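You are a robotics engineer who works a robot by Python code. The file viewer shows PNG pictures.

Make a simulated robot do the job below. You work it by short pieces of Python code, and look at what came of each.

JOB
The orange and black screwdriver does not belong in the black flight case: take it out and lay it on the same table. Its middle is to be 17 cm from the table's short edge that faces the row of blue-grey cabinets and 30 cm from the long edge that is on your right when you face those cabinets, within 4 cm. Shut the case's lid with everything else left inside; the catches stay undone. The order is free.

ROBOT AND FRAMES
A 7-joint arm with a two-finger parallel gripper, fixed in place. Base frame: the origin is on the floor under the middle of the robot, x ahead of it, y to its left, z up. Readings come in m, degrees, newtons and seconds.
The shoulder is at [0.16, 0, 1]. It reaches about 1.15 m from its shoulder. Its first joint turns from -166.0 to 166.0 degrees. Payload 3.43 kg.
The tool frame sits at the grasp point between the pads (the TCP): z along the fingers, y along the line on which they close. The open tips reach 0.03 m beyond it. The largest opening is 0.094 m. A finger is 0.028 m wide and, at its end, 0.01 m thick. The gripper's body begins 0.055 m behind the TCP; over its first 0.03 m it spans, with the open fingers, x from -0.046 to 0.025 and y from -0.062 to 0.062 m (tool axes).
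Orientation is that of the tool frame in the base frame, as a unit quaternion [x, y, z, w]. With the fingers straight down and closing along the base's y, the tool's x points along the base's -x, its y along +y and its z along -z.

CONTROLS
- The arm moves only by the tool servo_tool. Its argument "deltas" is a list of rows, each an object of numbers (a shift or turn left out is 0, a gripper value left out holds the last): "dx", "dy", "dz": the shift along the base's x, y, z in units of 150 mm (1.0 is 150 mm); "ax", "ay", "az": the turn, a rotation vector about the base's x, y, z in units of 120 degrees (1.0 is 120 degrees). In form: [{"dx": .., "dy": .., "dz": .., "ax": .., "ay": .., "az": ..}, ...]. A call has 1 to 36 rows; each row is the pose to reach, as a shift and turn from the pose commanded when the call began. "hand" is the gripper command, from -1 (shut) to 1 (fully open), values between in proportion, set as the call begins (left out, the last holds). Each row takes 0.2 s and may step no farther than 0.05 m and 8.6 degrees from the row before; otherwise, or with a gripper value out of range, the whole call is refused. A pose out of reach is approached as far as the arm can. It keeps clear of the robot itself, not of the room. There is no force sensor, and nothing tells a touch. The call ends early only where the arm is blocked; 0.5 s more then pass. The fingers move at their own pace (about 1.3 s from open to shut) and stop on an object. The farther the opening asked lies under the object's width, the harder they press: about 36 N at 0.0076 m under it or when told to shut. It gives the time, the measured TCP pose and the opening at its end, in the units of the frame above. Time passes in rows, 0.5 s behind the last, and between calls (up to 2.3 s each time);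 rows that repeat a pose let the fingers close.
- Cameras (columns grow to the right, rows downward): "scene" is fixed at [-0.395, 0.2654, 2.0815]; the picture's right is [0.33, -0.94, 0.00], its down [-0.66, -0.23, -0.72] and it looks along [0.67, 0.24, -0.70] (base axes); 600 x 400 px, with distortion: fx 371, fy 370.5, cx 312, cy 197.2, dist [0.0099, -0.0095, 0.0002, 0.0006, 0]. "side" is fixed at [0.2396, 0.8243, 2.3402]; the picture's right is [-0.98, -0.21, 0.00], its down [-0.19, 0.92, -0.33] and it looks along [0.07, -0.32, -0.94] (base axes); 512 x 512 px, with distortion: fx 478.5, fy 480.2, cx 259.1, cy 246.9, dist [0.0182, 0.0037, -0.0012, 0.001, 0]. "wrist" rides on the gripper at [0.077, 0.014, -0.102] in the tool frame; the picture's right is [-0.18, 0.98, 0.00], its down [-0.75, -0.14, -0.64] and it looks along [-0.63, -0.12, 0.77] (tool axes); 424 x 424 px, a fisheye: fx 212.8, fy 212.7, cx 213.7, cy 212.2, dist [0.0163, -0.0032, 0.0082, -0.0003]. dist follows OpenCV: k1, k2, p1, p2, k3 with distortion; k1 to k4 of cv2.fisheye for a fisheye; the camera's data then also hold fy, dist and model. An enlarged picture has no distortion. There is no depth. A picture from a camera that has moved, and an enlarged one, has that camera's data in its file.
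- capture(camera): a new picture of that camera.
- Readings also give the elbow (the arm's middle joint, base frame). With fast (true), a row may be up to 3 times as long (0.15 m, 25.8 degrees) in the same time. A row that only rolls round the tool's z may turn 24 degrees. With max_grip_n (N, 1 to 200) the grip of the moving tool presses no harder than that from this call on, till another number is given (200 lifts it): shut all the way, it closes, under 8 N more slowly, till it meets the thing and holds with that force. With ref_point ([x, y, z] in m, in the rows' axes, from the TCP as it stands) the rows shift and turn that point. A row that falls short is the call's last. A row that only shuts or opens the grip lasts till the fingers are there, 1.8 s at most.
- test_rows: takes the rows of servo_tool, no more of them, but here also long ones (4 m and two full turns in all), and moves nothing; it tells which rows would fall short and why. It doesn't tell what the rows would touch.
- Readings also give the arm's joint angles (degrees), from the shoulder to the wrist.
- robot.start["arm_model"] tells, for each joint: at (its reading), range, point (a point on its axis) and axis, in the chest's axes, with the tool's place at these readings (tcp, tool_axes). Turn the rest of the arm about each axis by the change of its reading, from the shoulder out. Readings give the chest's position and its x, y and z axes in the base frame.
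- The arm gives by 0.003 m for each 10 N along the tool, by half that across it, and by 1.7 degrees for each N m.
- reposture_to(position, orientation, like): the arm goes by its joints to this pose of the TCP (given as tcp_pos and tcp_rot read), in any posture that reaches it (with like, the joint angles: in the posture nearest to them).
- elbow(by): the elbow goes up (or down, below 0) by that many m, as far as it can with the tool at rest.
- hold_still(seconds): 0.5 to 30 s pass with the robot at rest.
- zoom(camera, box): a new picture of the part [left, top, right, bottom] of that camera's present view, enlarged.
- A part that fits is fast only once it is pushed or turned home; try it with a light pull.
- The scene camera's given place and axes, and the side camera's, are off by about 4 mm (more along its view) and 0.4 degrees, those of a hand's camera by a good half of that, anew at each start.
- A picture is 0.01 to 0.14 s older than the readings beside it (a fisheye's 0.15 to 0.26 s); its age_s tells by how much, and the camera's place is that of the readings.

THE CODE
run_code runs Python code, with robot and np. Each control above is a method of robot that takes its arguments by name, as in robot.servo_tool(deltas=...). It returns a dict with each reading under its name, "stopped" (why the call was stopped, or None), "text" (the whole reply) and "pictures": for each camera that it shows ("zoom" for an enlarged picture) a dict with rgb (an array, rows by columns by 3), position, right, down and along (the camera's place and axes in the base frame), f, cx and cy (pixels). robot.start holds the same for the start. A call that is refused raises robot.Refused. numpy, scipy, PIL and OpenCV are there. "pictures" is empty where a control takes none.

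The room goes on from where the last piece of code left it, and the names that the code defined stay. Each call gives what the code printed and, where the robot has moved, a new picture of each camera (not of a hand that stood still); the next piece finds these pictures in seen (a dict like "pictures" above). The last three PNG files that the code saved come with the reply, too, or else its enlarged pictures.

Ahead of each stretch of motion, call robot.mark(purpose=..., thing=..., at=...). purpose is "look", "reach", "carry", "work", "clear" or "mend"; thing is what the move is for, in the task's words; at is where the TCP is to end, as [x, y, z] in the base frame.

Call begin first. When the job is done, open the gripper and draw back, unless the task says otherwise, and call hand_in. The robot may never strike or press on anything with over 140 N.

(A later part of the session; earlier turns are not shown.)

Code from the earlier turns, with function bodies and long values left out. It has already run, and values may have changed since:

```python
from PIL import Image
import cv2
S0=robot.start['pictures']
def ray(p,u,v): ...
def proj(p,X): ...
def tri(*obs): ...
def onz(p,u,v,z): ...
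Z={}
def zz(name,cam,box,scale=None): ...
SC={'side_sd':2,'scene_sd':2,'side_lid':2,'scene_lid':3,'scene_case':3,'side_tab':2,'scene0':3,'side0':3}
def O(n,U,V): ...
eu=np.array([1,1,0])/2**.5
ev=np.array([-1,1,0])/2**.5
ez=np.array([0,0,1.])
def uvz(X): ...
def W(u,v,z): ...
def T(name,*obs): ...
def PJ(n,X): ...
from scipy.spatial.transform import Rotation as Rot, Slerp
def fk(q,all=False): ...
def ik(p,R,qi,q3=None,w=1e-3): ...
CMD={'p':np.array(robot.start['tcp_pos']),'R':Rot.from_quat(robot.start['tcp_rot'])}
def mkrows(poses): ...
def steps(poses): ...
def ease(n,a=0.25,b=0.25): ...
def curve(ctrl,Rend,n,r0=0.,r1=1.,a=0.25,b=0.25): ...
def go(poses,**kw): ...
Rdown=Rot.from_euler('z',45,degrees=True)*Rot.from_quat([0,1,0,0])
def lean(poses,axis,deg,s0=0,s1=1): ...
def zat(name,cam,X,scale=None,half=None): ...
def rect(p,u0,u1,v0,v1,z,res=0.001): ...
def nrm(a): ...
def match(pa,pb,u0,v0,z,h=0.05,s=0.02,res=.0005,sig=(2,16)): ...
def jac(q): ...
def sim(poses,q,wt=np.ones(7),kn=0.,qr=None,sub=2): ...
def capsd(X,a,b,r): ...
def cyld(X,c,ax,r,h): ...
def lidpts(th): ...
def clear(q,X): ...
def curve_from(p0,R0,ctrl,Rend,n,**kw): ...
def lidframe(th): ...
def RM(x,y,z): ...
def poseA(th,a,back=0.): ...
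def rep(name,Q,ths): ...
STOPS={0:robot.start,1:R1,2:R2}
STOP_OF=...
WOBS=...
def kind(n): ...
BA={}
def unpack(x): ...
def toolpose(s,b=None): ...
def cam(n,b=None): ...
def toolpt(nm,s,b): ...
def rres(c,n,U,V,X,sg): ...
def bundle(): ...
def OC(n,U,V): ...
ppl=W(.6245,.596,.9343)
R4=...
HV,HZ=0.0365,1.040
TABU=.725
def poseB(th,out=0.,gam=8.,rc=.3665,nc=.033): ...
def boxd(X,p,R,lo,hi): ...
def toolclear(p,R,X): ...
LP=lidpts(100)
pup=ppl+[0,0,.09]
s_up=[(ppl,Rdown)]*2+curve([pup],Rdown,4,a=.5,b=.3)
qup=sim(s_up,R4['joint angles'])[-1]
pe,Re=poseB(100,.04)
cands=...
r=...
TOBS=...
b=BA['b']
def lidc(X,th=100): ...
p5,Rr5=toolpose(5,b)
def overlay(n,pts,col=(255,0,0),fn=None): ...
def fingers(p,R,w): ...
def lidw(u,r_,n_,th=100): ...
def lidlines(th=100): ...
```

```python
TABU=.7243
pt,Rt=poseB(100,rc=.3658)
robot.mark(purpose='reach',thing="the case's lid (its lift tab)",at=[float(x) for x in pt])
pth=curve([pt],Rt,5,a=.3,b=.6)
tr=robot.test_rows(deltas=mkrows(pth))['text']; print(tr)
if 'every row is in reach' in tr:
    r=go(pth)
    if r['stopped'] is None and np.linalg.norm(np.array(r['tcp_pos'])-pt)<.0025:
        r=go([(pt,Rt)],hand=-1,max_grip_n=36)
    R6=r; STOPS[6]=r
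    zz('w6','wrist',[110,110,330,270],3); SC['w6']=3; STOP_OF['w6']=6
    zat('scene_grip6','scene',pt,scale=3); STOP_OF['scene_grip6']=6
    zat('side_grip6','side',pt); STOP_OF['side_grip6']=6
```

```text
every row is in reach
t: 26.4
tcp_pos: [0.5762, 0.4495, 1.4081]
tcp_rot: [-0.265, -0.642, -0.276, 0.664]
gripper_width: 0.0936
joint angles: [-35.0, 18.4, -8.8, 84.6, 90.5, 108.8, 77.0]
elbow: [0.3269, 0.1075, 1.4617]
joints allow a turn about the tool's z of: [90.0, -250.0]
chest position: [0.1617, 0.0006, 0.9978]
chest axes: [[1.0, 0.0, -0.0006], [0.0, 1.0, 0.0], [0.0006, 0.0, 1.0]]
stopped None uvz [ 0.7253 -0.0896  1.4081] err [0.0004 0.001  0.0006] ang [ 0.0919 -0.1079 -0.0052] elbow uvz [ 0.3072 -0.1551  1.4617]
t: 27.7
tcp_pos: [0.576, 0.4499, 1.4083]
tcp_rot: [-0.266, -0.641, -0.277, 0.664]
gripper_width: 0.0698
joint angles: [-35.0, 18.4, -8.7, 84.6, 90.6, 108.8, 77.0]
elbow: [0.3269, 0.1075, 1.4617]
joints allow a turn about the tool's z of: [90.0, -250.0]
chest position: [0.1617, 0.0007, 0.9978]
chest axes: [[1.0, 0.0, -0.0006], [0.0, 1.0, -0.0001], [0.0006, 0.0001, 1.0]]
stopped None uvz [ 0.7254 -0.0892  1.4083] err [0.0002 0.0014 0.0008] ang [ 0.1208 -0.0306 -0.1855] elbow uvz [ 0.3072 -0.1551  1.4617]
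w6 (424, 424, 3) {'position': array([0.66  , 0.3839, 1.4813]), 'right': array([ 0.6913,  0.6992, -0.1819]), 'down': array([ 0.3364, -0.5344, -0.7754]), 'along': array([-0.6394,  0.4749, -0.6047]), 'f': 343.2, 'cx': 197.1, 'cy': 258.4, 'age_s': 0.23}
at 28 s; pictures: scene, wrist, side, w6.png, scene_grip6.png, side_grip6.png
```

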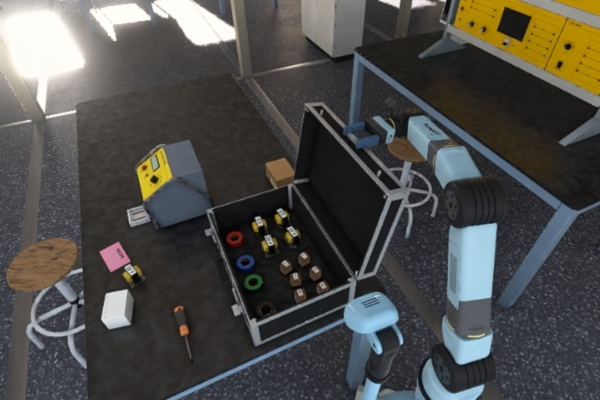

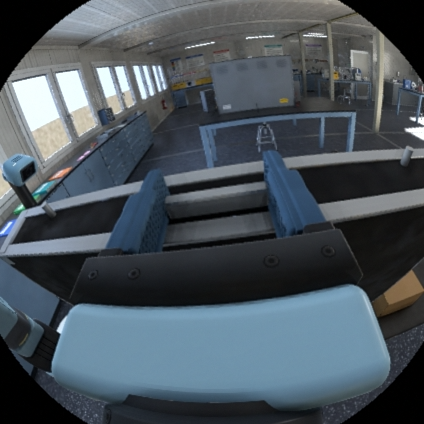

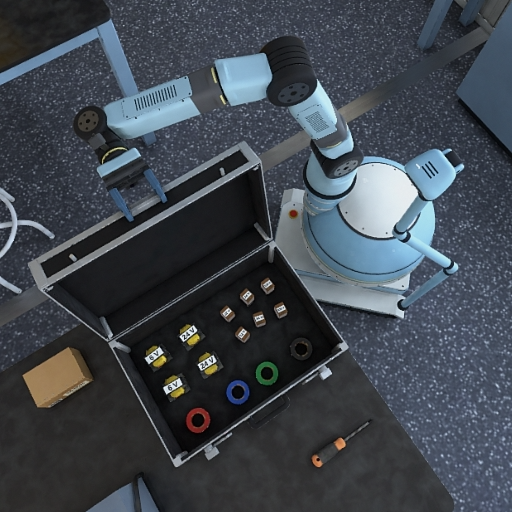

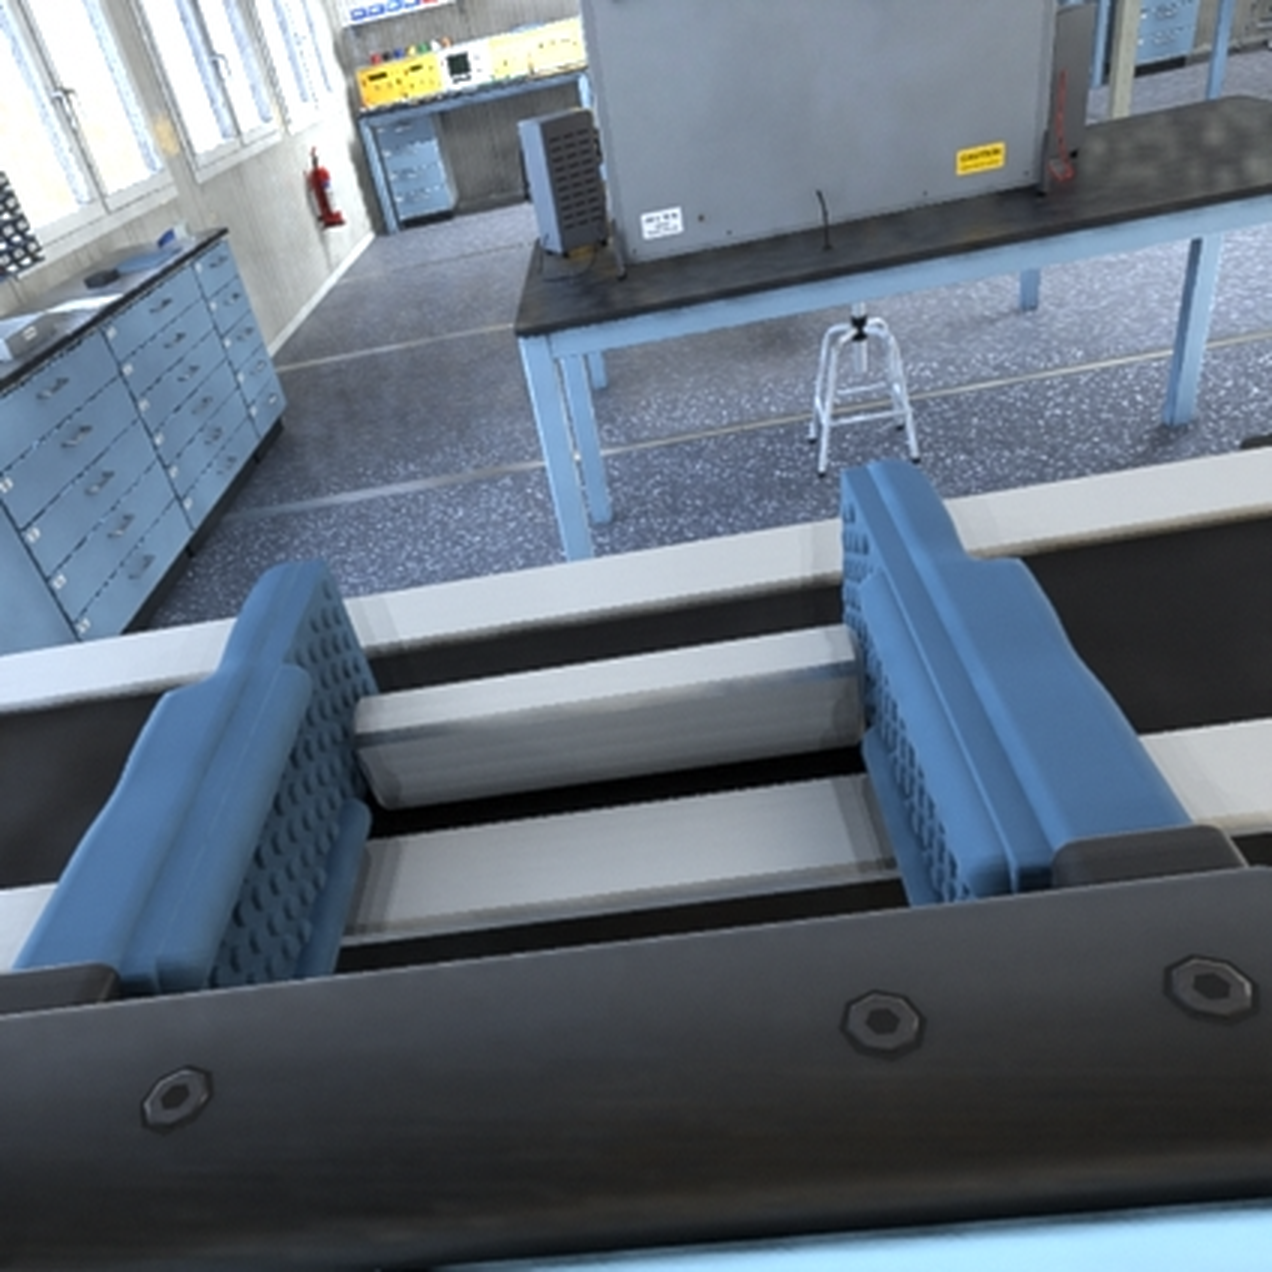

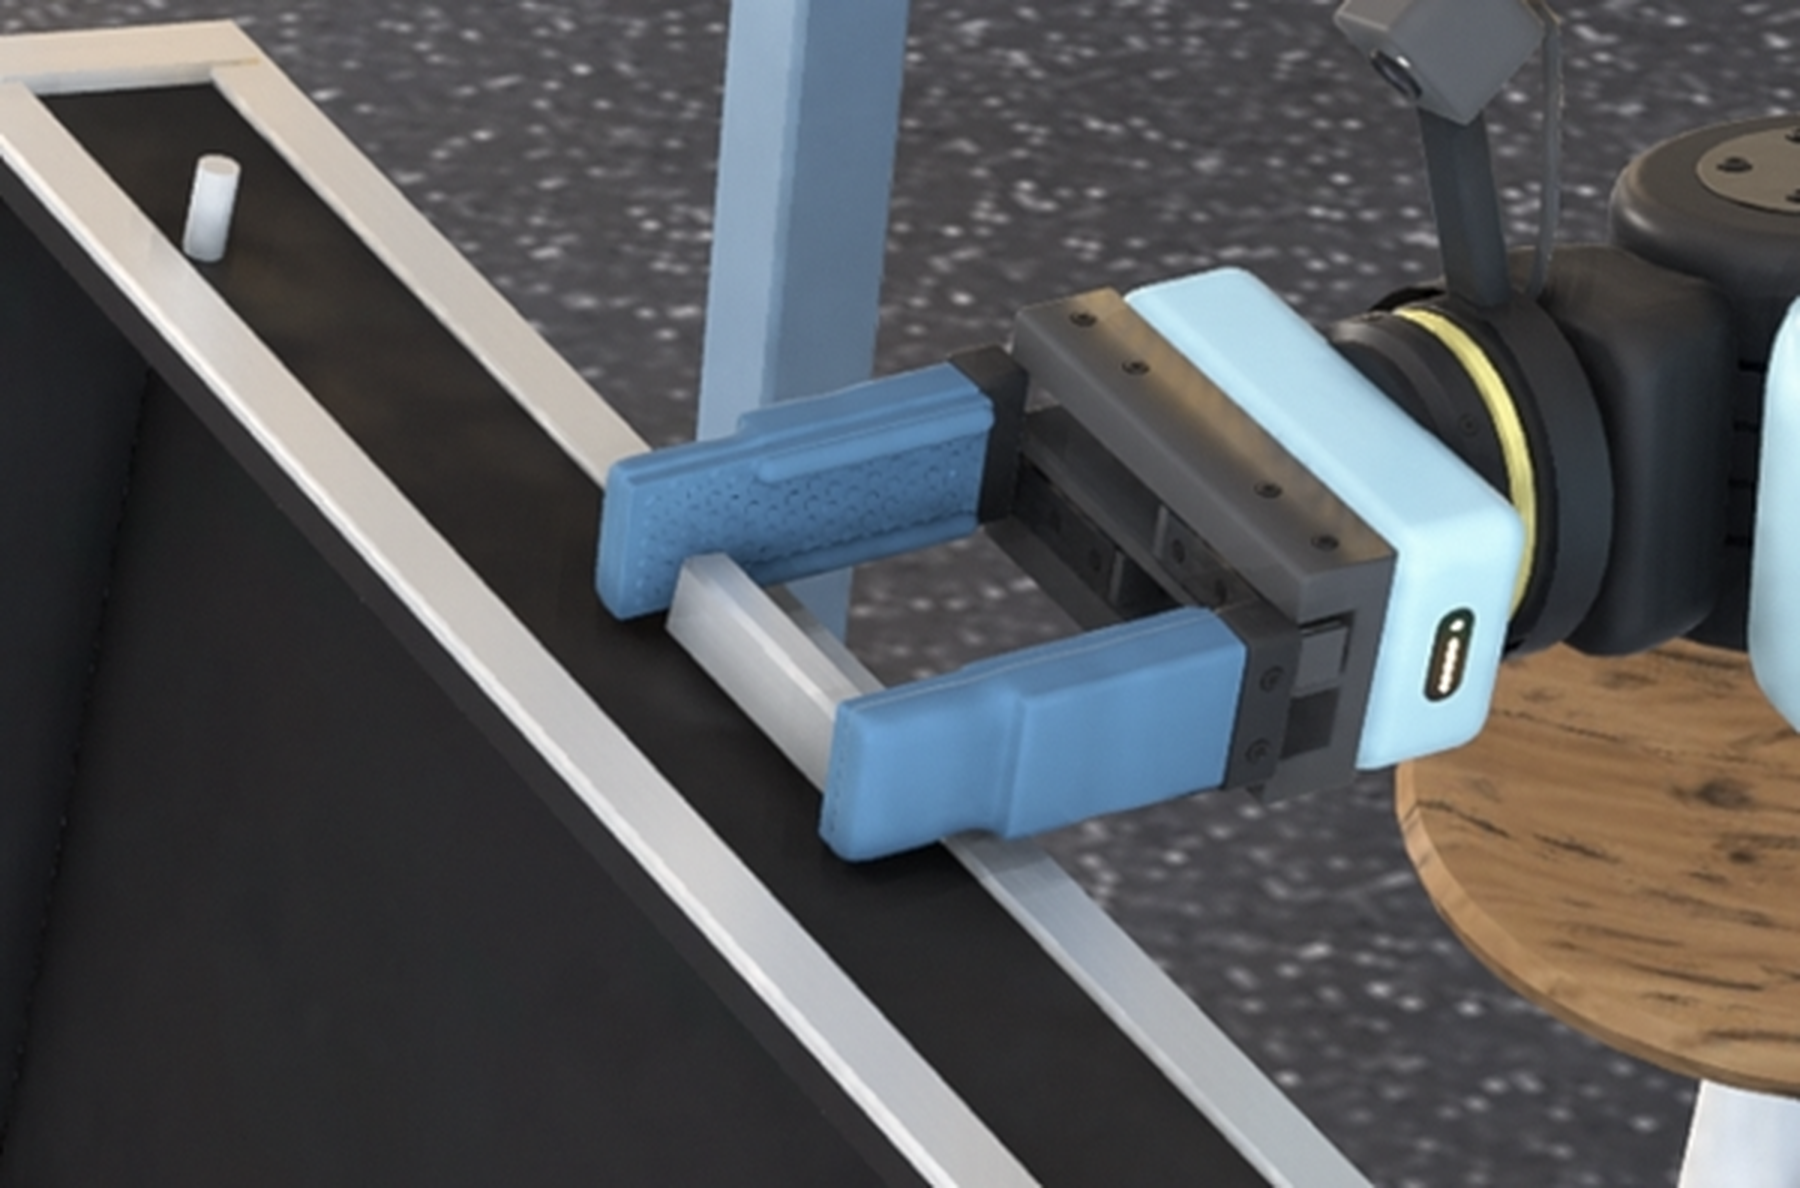

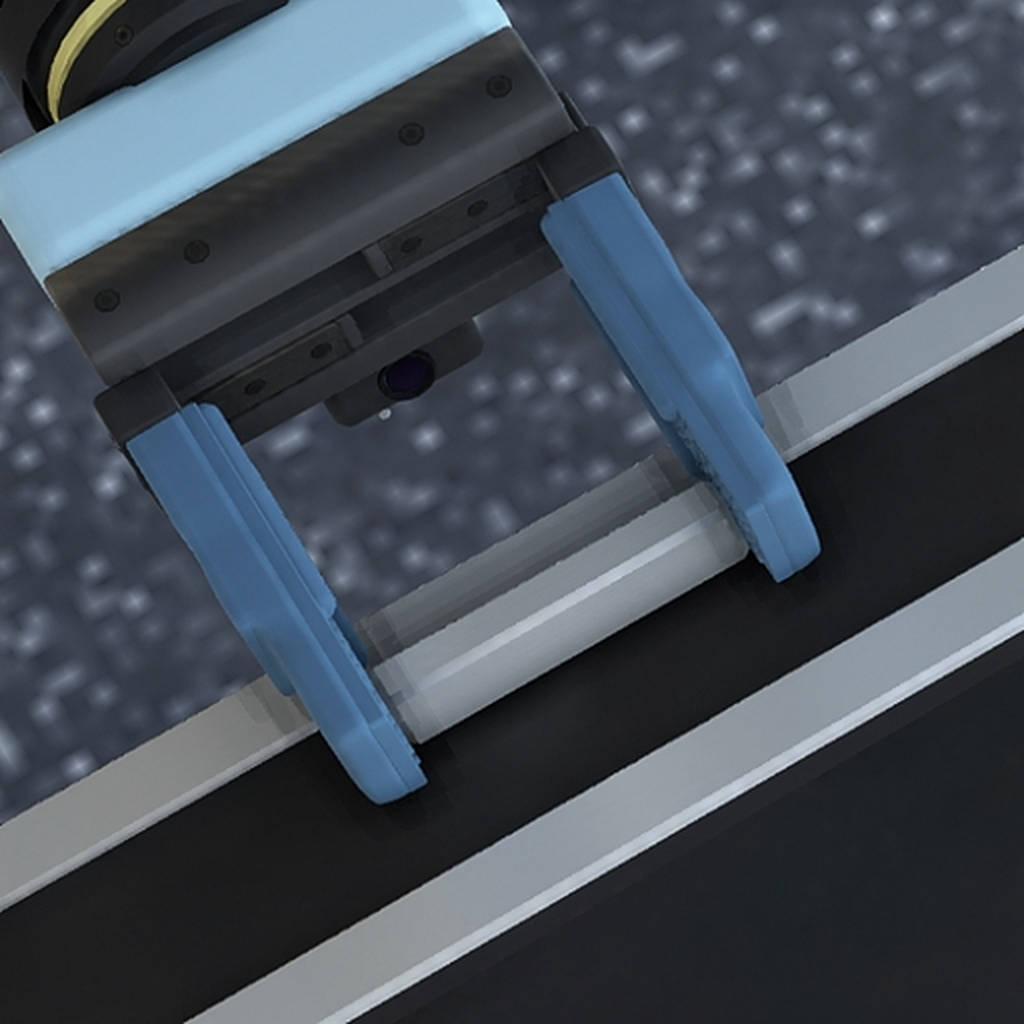

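```python
ths=100*(1-ease(33,.2,.4)); pth=[]
for t in ths:
    f=1-t/100; p,R=poseB(t,rc=.3658-.0007*f); pth.append((p-eu*.0005*f,R))
print(steps(pth),ths[-6:],uvz(pth[-1][0]))
Q=sim(pth,R6['joint angles']); rep('arc',Q,ths)
tr=robot.test_rows(deltas=mkrows(pth))['text']; print(tr)
if 'every row is in reach' in tr:
    robot.mark(purpose='work',thing="the case's lid",at=[float(x) for x in pth[-1][0]])
    r=go(pth); R7=r; STOPS[7]=r
    zz('w7','wrist',[110,110,330,270],3); SC['w7']=3; STOP_OF['w7']=7
    zat('scene_fnear7','scene',W(.50,.42,.98),scale=3)
    zat('scene_grip7','scene',pth[-1][0]+[0,0,-.03],scale=3); STOP_OF['scene_grip7']=7
```

```text
(np.float64(0.02626569143406046), np.float64(3.875198554588789)) [5.5784 3.6055 2.0421 0.9105 0.2265 0.    ] [0.7238 0.4196 1.1008]
arc lid ('wrist', 0.063) 0 head 0.114 end [-94.  46. -15.  52.   5.  88. 128.] margins [ 70.  72. 132.  50.  74.   6.  44.]
every row is in reach
t: 34.6
tcp_pos: [0.2151, 0.8101, 1.1039]
tcp_rot: [0.382, 0.922, -0.021, 0.062]
gripper_width: 0.07
joint angles: [-94.2, 46.0, -15.2, 51.7, 4.6, 87.6, 127.7]
elbow: [0.1448, 0.3863, 1.3206]
joints allow a turn about the tool's z of: [50.0, -320.0]
chest position: [0.1615, 0.0008, 0.9979]
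chest axes: [[1.0, 0.0, -0.0004], [0.0, 1.0, -0.0002], [0.0004, 0.0002, 1.0]]
stopped None uvz [0.7249 0.4207 1.1039] err [0.     0.0016 0.0031] ang [0.7113 0.0112 0.0245] elbow uvz [0.3755 0.1708 1.3206]
w7 (424, 424, 3) {'position': array([0.1613, 0.8827, 1.1952]), 'right': array([0.8235, 0.5665, 0.0323]), 'down': array([ 0.3643, -0.5714,  0.7354]), 'along': array([ 0.4351, -0.5939, -0.6769]), 'f': 343.2, 'cx': 197.1, 'cy': 258.4, 'age_s': 0.206}
at 35 s; pictures: scene, wrist, side, w7.png, scene_fnear7.png, scene_grip7.png
```

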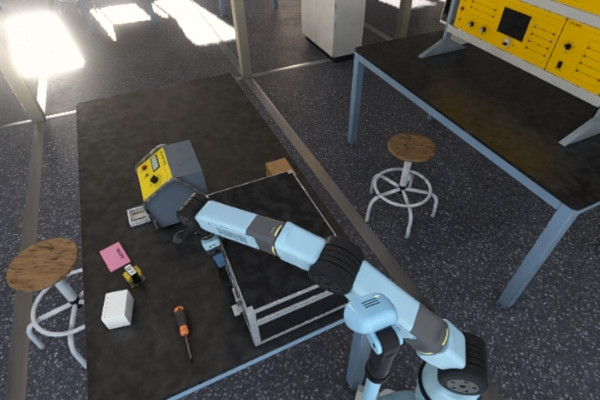

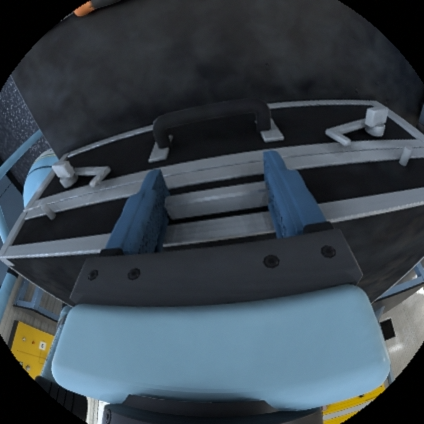

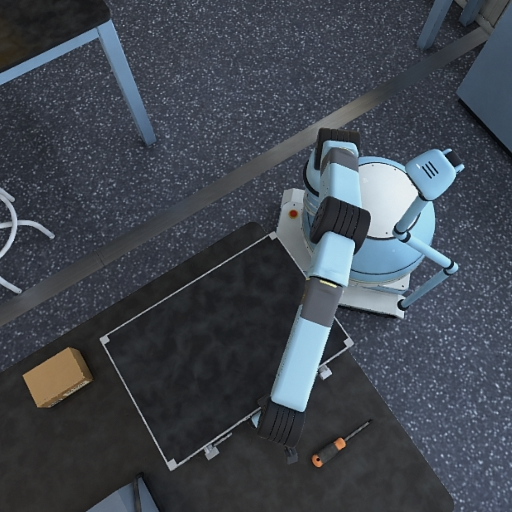

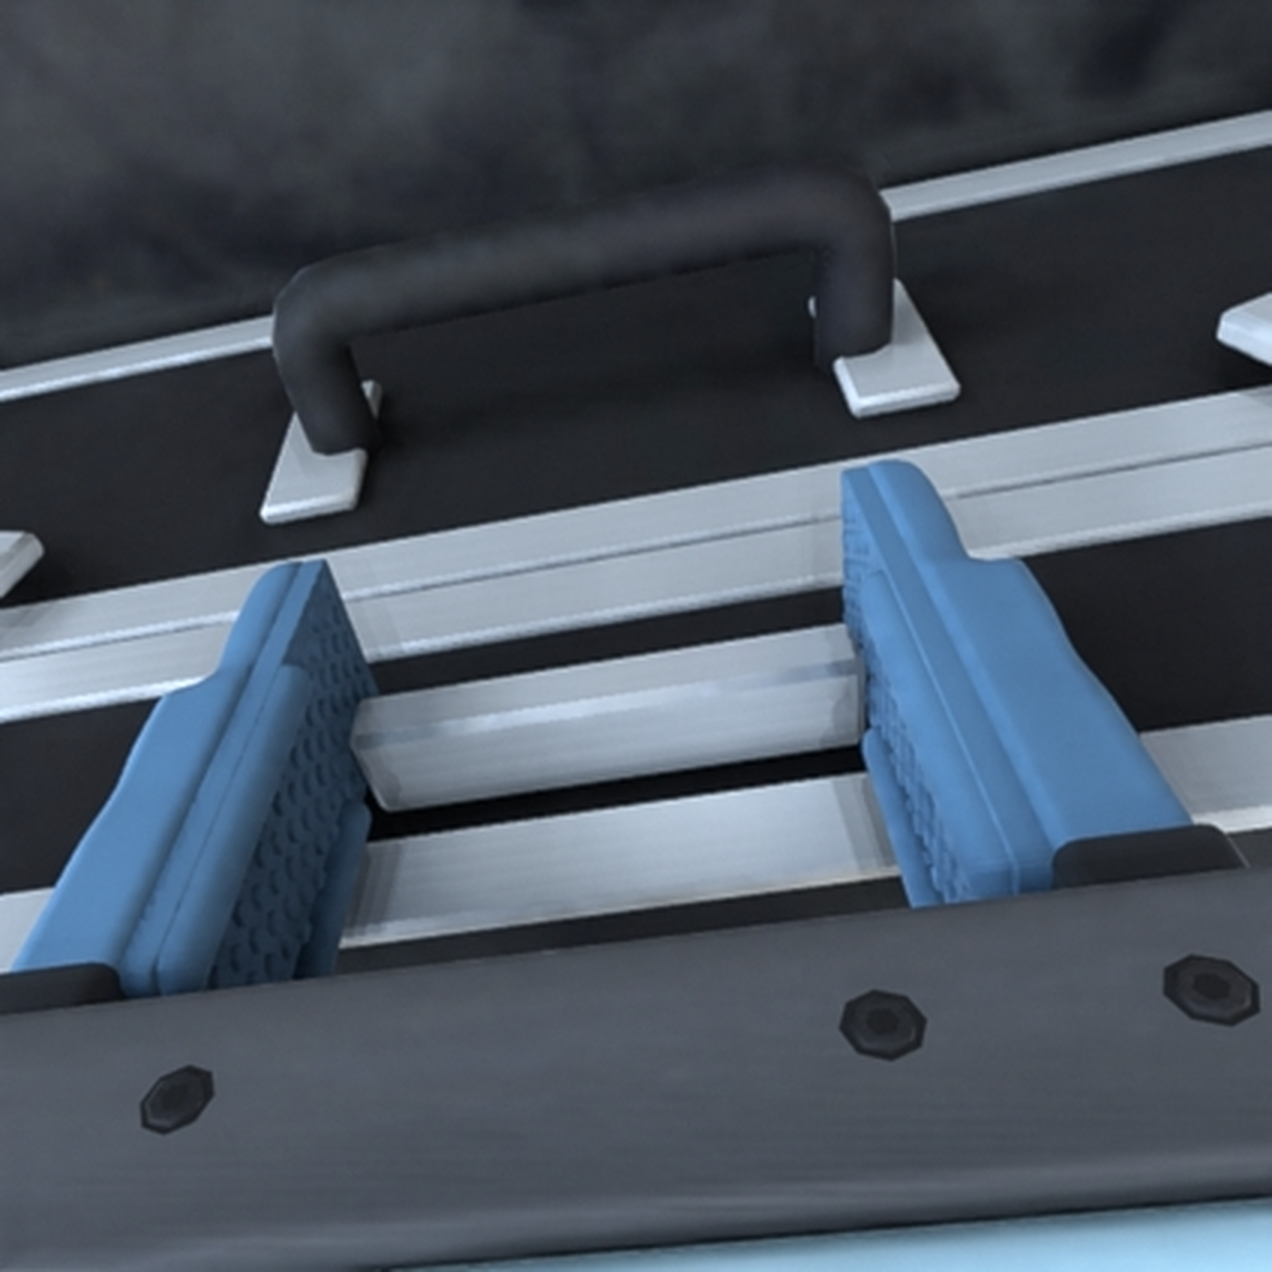

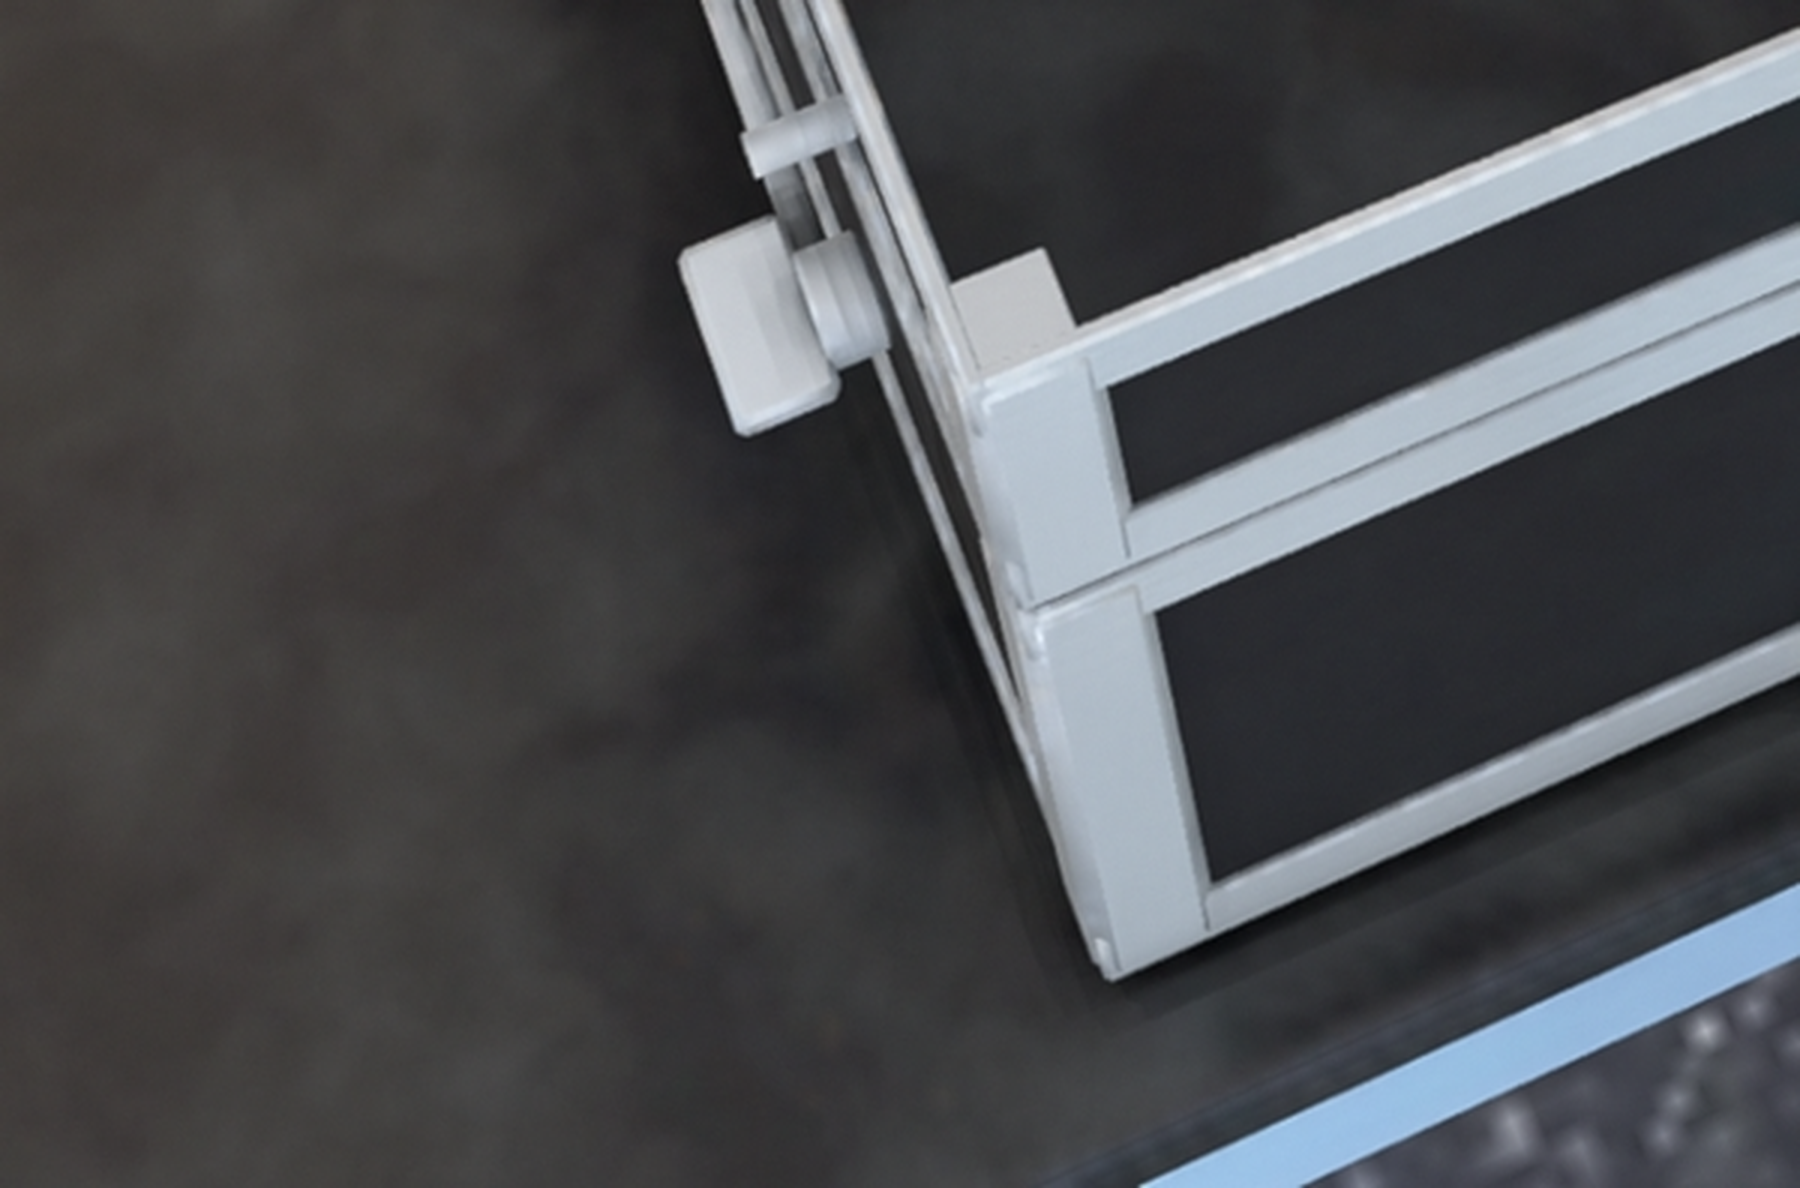

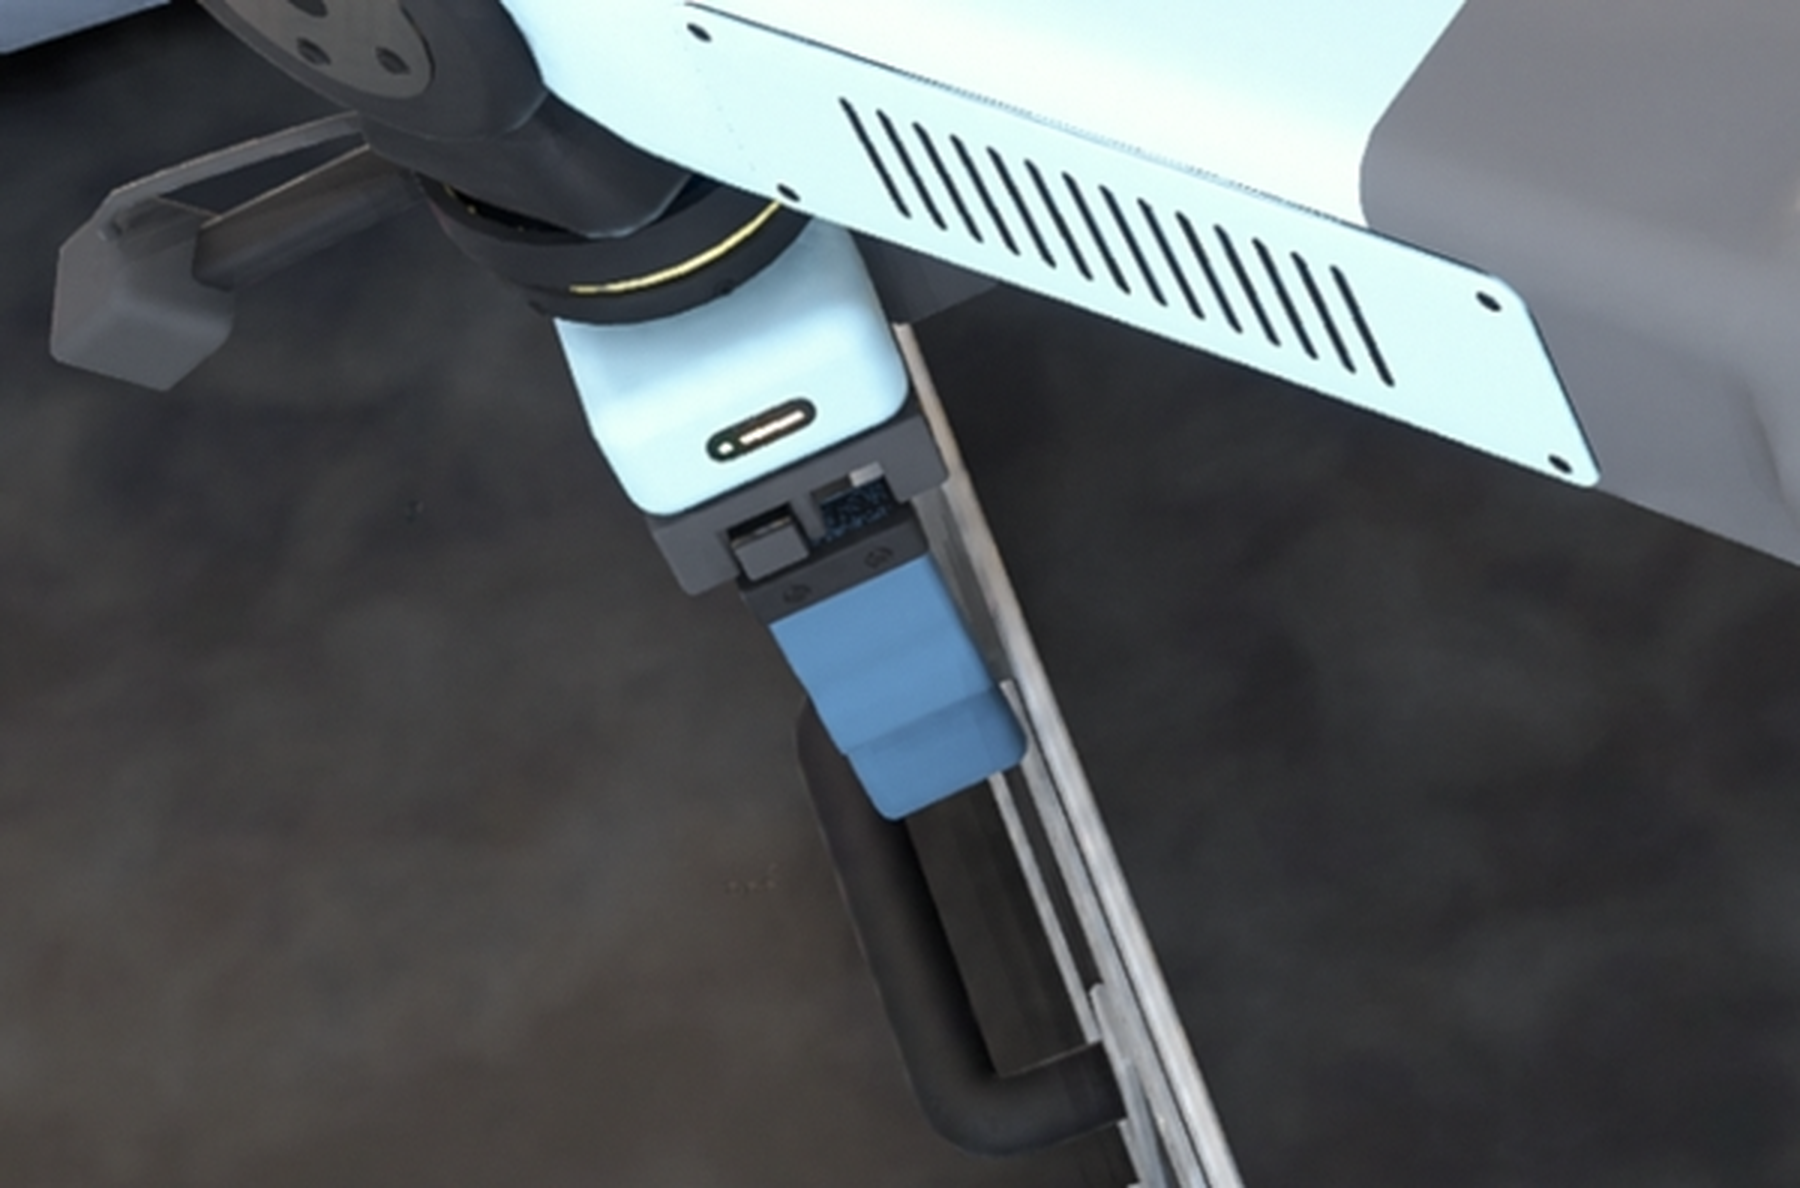

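```python
p0=CMD['p'].copy(); Rc=CMD['R']; pend=W(.715,.46,1.27)
robot.mark(purpose='clear',thing="the case's lid",at=[float(x) for x in pend])
pa=p0+ez*.002+ev*.001
pth=[(p0+ez*.001+ev*.0005,Rc),(pa,Rc),(pa+ez*.001+ev*.001,Rc)]+curve_from(pa+ez*.001+ev*.001,Rc,[pa+ez*.05+ev*.02,pend],Rc,8,a=.45,b=.4)
print(steps(pth)); tr=robot.test_rows(deltas=mkrows(pth))['text']; print(tr)
if 'every row is in reach' in tr:
    r=go(pth,hand=1); R8=r; STOPS[8]=r
    zz('w8','wrist',[70,10,370,250],3); SC['w8']=3; STOP_OF['w8']=8
    zat('scene_sd8','scene',W(.60,.597,.915),scale=2,half=60)
    zat('side_sd8','side',W(.60,.597,.915),half=50)
```

```text
(np.float64(0.030936273102787328), np.float64(0.0))
would fall short: row 9, 10, 11 (row 9: joint 6 at its end (1 is at the shoulder); short by 0.028 m and 0.0 degrees; no clear posture reaches the last pose from here; it does with the tool turned by [30.0, 0.0, 3.0] degrees about the base axes)
at 35 s; pictures: scene, wrist, side
```

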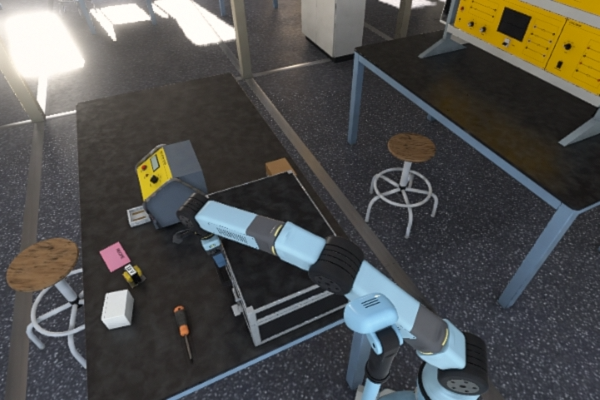

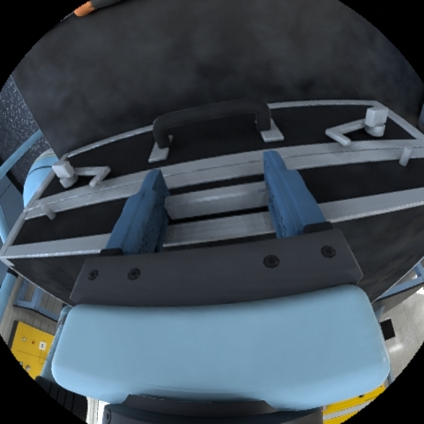

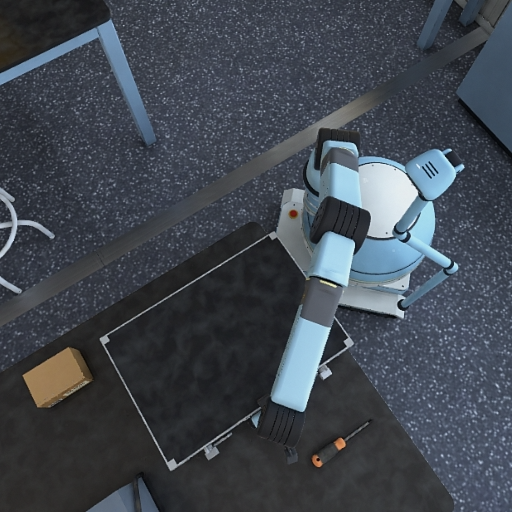

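```python
pend=W(.69,.425,1.26); Rend=Rot.from_rotvec(eu*np.radians(8))*Rc
print(uvz(Rend.apply([0,0,1])))
pth=[(p0+ez*.001+ev*.0005,Rc),(pa,Rc),(pa+ez*.001+ev*.001,Rc)]+curve_from(pa+ez*.001+ev*.001,Rc,[pa+ez*.05+ev*.012,pa+ez*.09+ev*.012,pend],Rend,8,r0=.3,a=.45,b=.4)
for p,R in pth: print(uvz(p))
print(steps(pth)); tr=robot.test_rows(deltas=mkrows(pth))['text']; print(tr)
if 'every row is in reach' in tr:
    robot.mark(purpose='clear',thing="the case's lid",at=[float(x) for x in pend])
    r=go(pth,hand=1); R8=r; STOPS[8]=r
    zz('w8','wrist',[70,10,370,250],3); SC['w8']=3; STOP_OF['w8']=8
    zat('scene_sd8','scene',W(.60,.597,.915),scale=2,half=60)
    zat('side_sd8','side',W(.60,.597,.915),half=50)
```

```text
[-0.  0. -1.]
[0.7238 0.4201 1.1018]
[0.7238 0.4206 1.1028]
[0.7238 0.4216 1.1038]
[0.7238 0.423  1.11  ]
[0.7236 0.4262 1.1274]
[0.7224 0.4293 1.1531]
[0.7183 0.4304 1.182 ]
[0.7108 0.4295 1.2104]
[0.7012 0.4275 1.236 ]
[0.6931 0.4257 1.2537]
[0.69  0.425 1.26 ]
(np.float64(0.029390238403542608), np.float64(2.482168957798661))
every row is in reach
t: 37.2
tcp_pos: [0.1857, 0.7879, 1.2593]
tcp_rot: [0.382, 0.924, 0.0, 0.001]
gripper_width: 0.094
joint angles: [-92.5, 41.8, -12.7, 38.2, 8.6, 100.6, 129.5]
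elbow: [0.1542, 0.3623, 1.3436]
joints allow a turn about the tool's z of: [50.0, -320.0]
chest position: [0.1614, 0.0007, 0.9979]
chest axes: [[1.0, 0.0, -0.0003], [0.0, 1.0, -0.0001], [0.0003, 0.0001, 1.0]]
stopped None uvz [0.6884 0.4258 1.2593] err [-0.0017 -0.0005 -0.0007] ang [-0.0439 -0.1059  0.0776] elbow uvz [0.3652 0.1471 1.3436]
w8 (424, 424, 3) {'position': array([0.142 , 0.8536, 1.3608]), 'right': array([ 0.8241,  0.5666, -0.0009]), 'down': array([ 0.4351, -0.6318,  0.6415]), 'along': array([ 0.3629, -0.5291, -0.7671]), 'f': 98.9, 'cx': 211.8, 'cy': 211.8, 'age_s': 0.23}
at 37 s; pictures: scene, wrist, side, w8.png, scene_sd8.png, side_sd8.png
```

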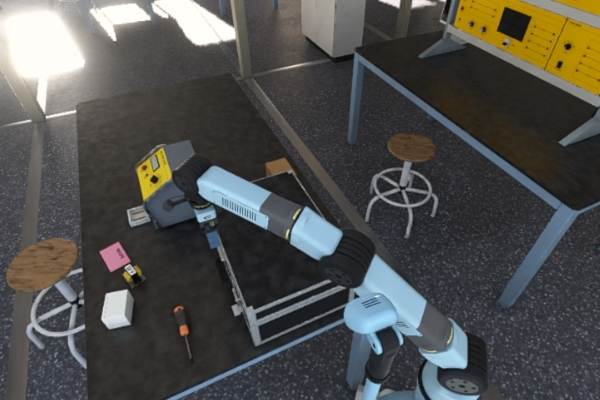

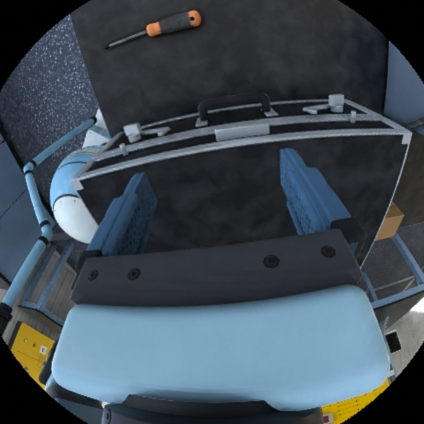

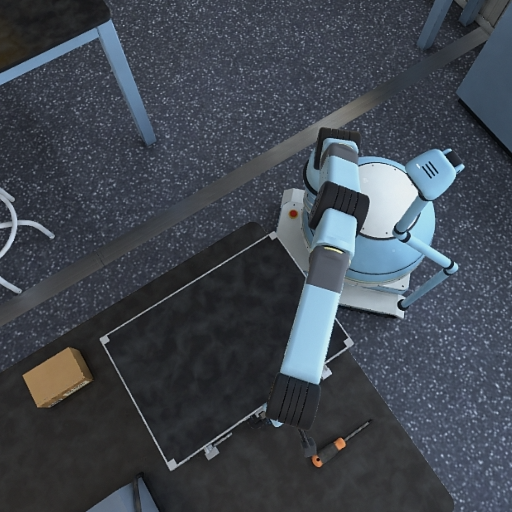

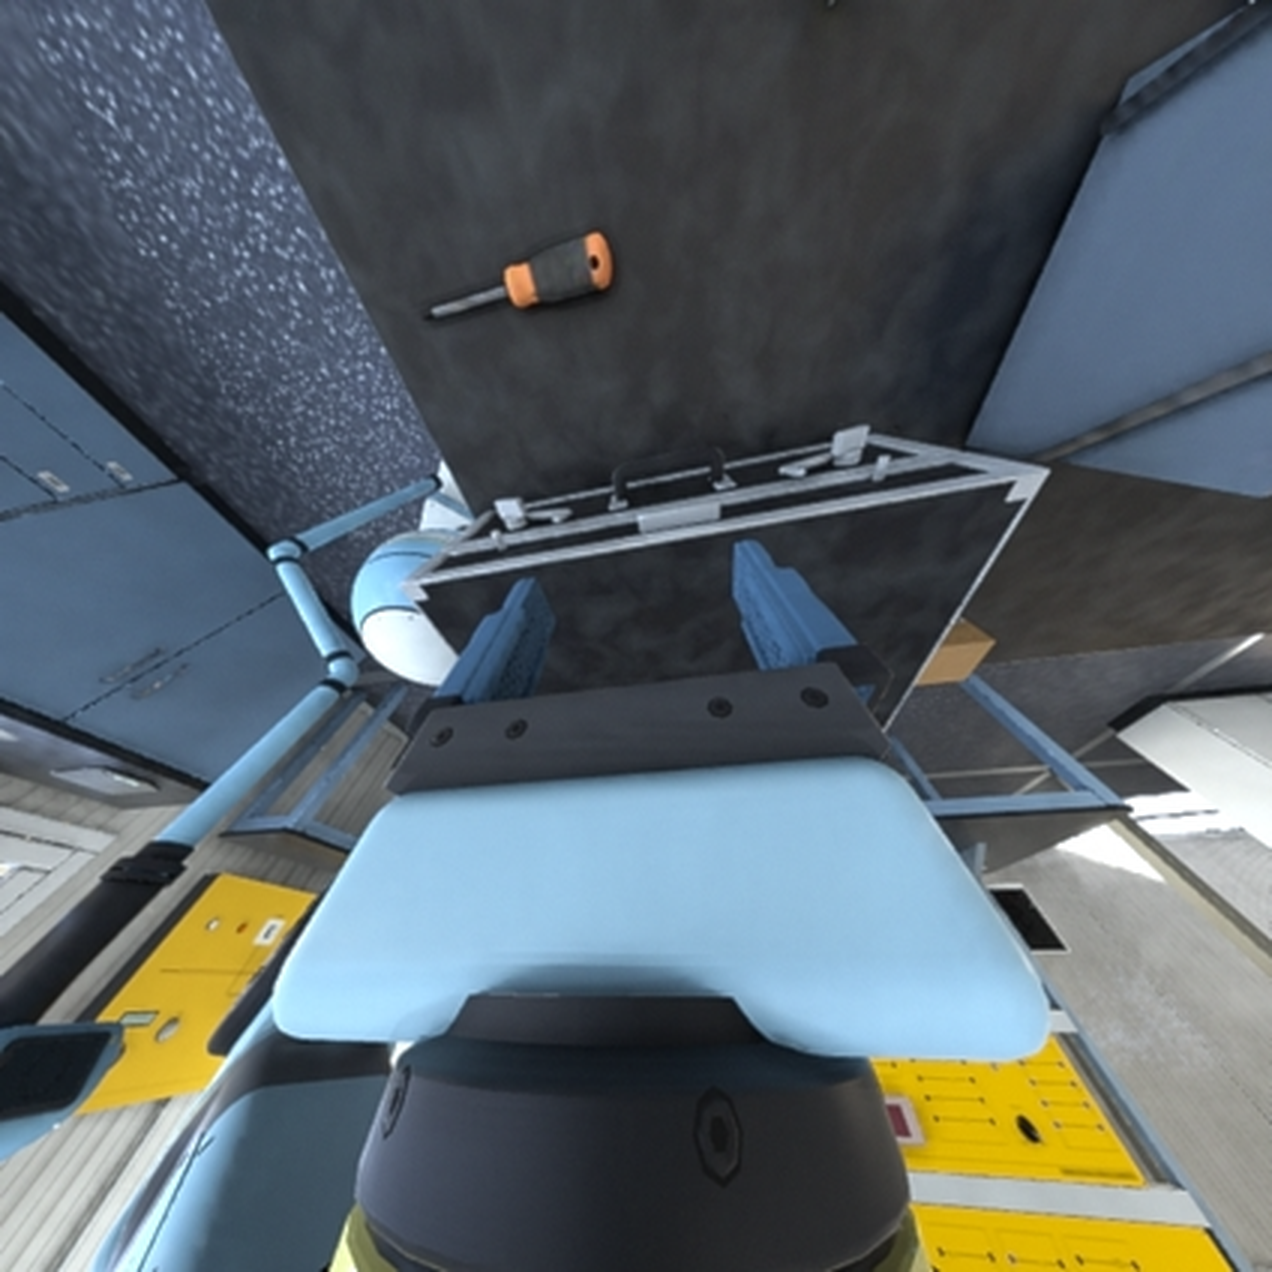

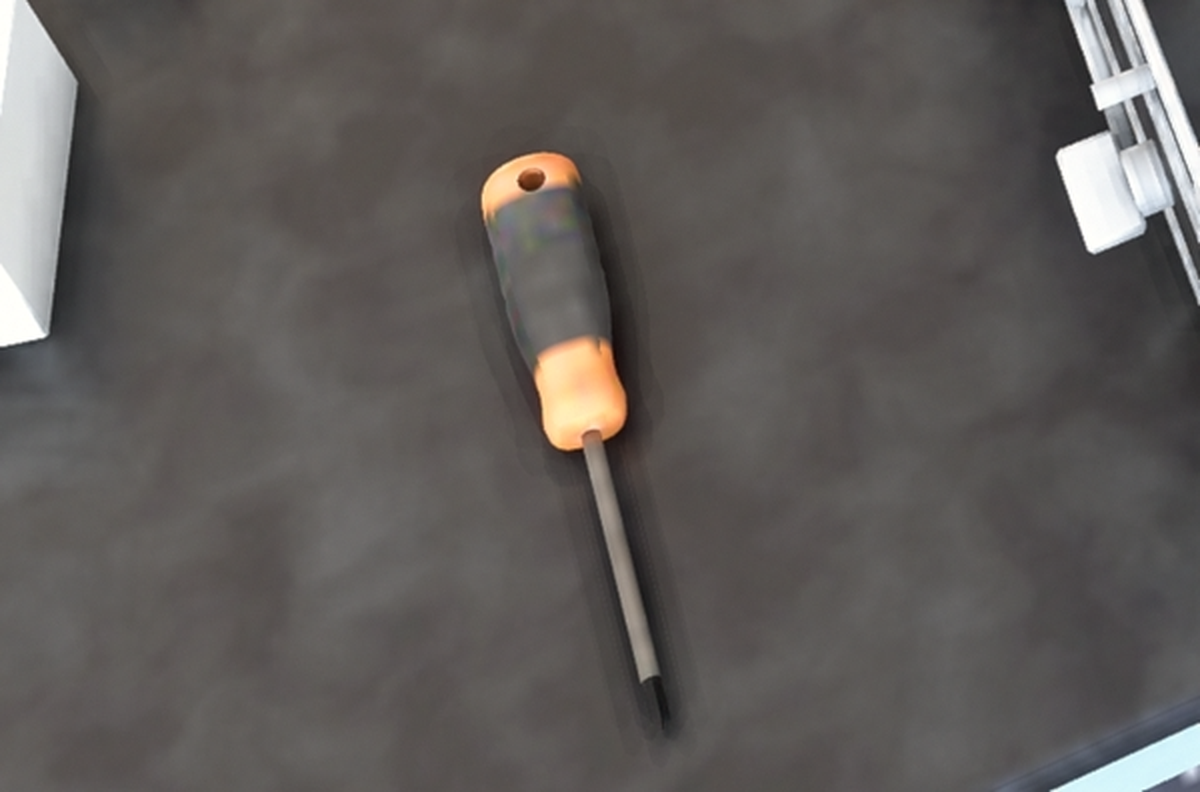

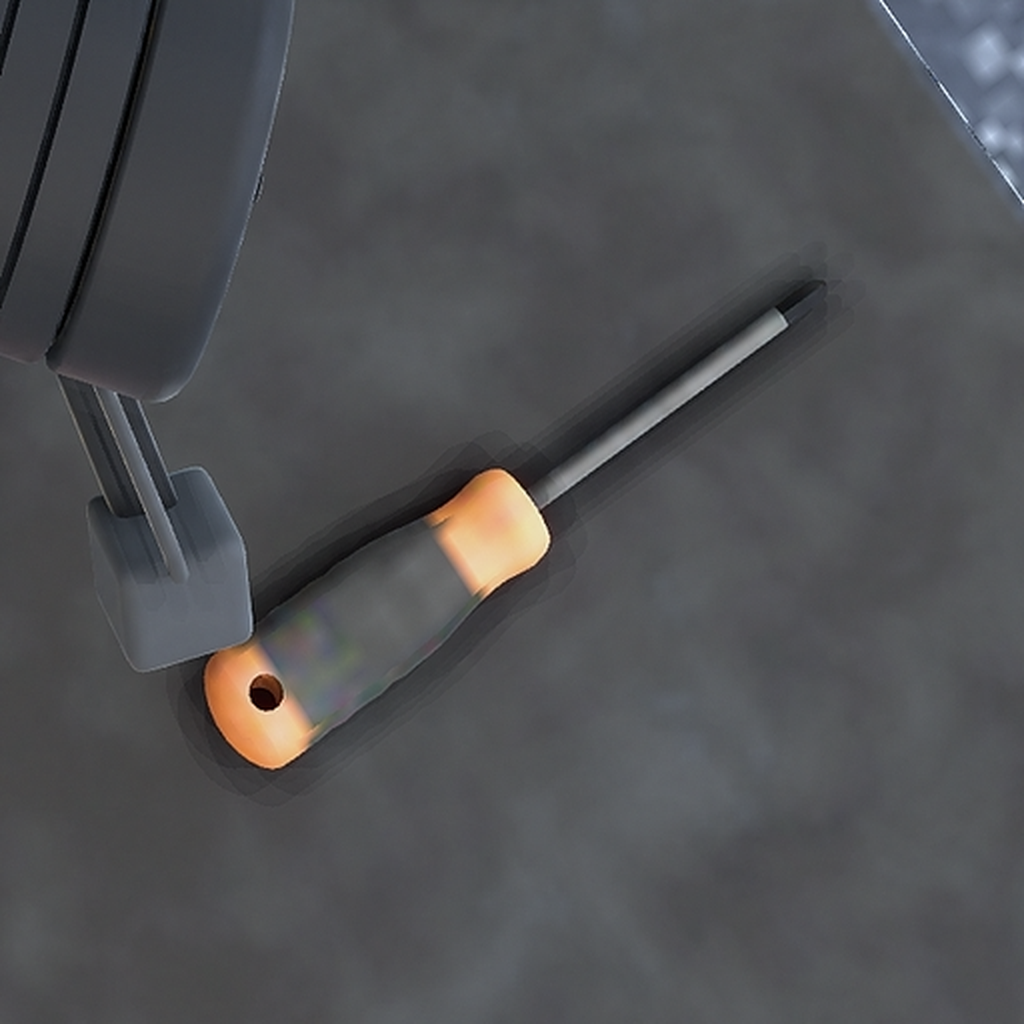

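```python
tip,_=tri(OC('side_sd8',826,285),OC('scene_sd8',666,730)); hole,_=tri(OC('side_sd8',266,692),OC('scene_sd8',531,179))
butt=onz(*OC('side_sd8',224,732),.919); mid=uvz((tip+butt)/2)
us=np.mean([uvz(onz(*OC(*o),.9))[0] for o in [('side_sd8',881,2),('side_sd8',1022,203),('side_tab',600,692)]])
vl=np.mean([uvz(onz(*OC(*o),.9))[1] for o in [('scene_tl',403,600),('scene_tl',427,1180)]])
print(uvz(tip),uvz(hole),uvz(butt),mid,'from short edge',mid[0]-us,'from long edge',vl-mid[1])
zat('scene_fnear8','scene',W(.50,.42,.98),scale=2)
zz('w8b','wrist',[100,70,380,170],3)
a=S0['scene']['rgb'];b_=seen['scene']['rgb']
Image.fromarray(np.hstack([a[60:400,60:420],b_[60:400,60:420]])).resize((1440,680),Image.LANCZOS).save('cmp2.png')
```

```text
[0.4891 0.5963 0.9052] [0.6789 0.593  0.9327] [0.6932 0.5965 0.919 ] [0.5911 0.5964 0.9121] from short edge 0.16199054722433853 from long edge 0.2986578677307047
w8b (424, 424, 3) {'position': array([0.142 , 0.8536, 1.3608]), 'right': array([ 0.8241,  0.5666, -0.0009]), 'down': array([ 0.4351, -0.6318,  0.6415]), 'along': array([ 0.3629, -0.5291, -0.7671]), 'f': 222.5, 'cx': 156.4, 'cy': 348.7, 'age_s': 0.23}
at 37 s; pictures: scene_fnear8.png, w8b.png, cmp2.png
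```

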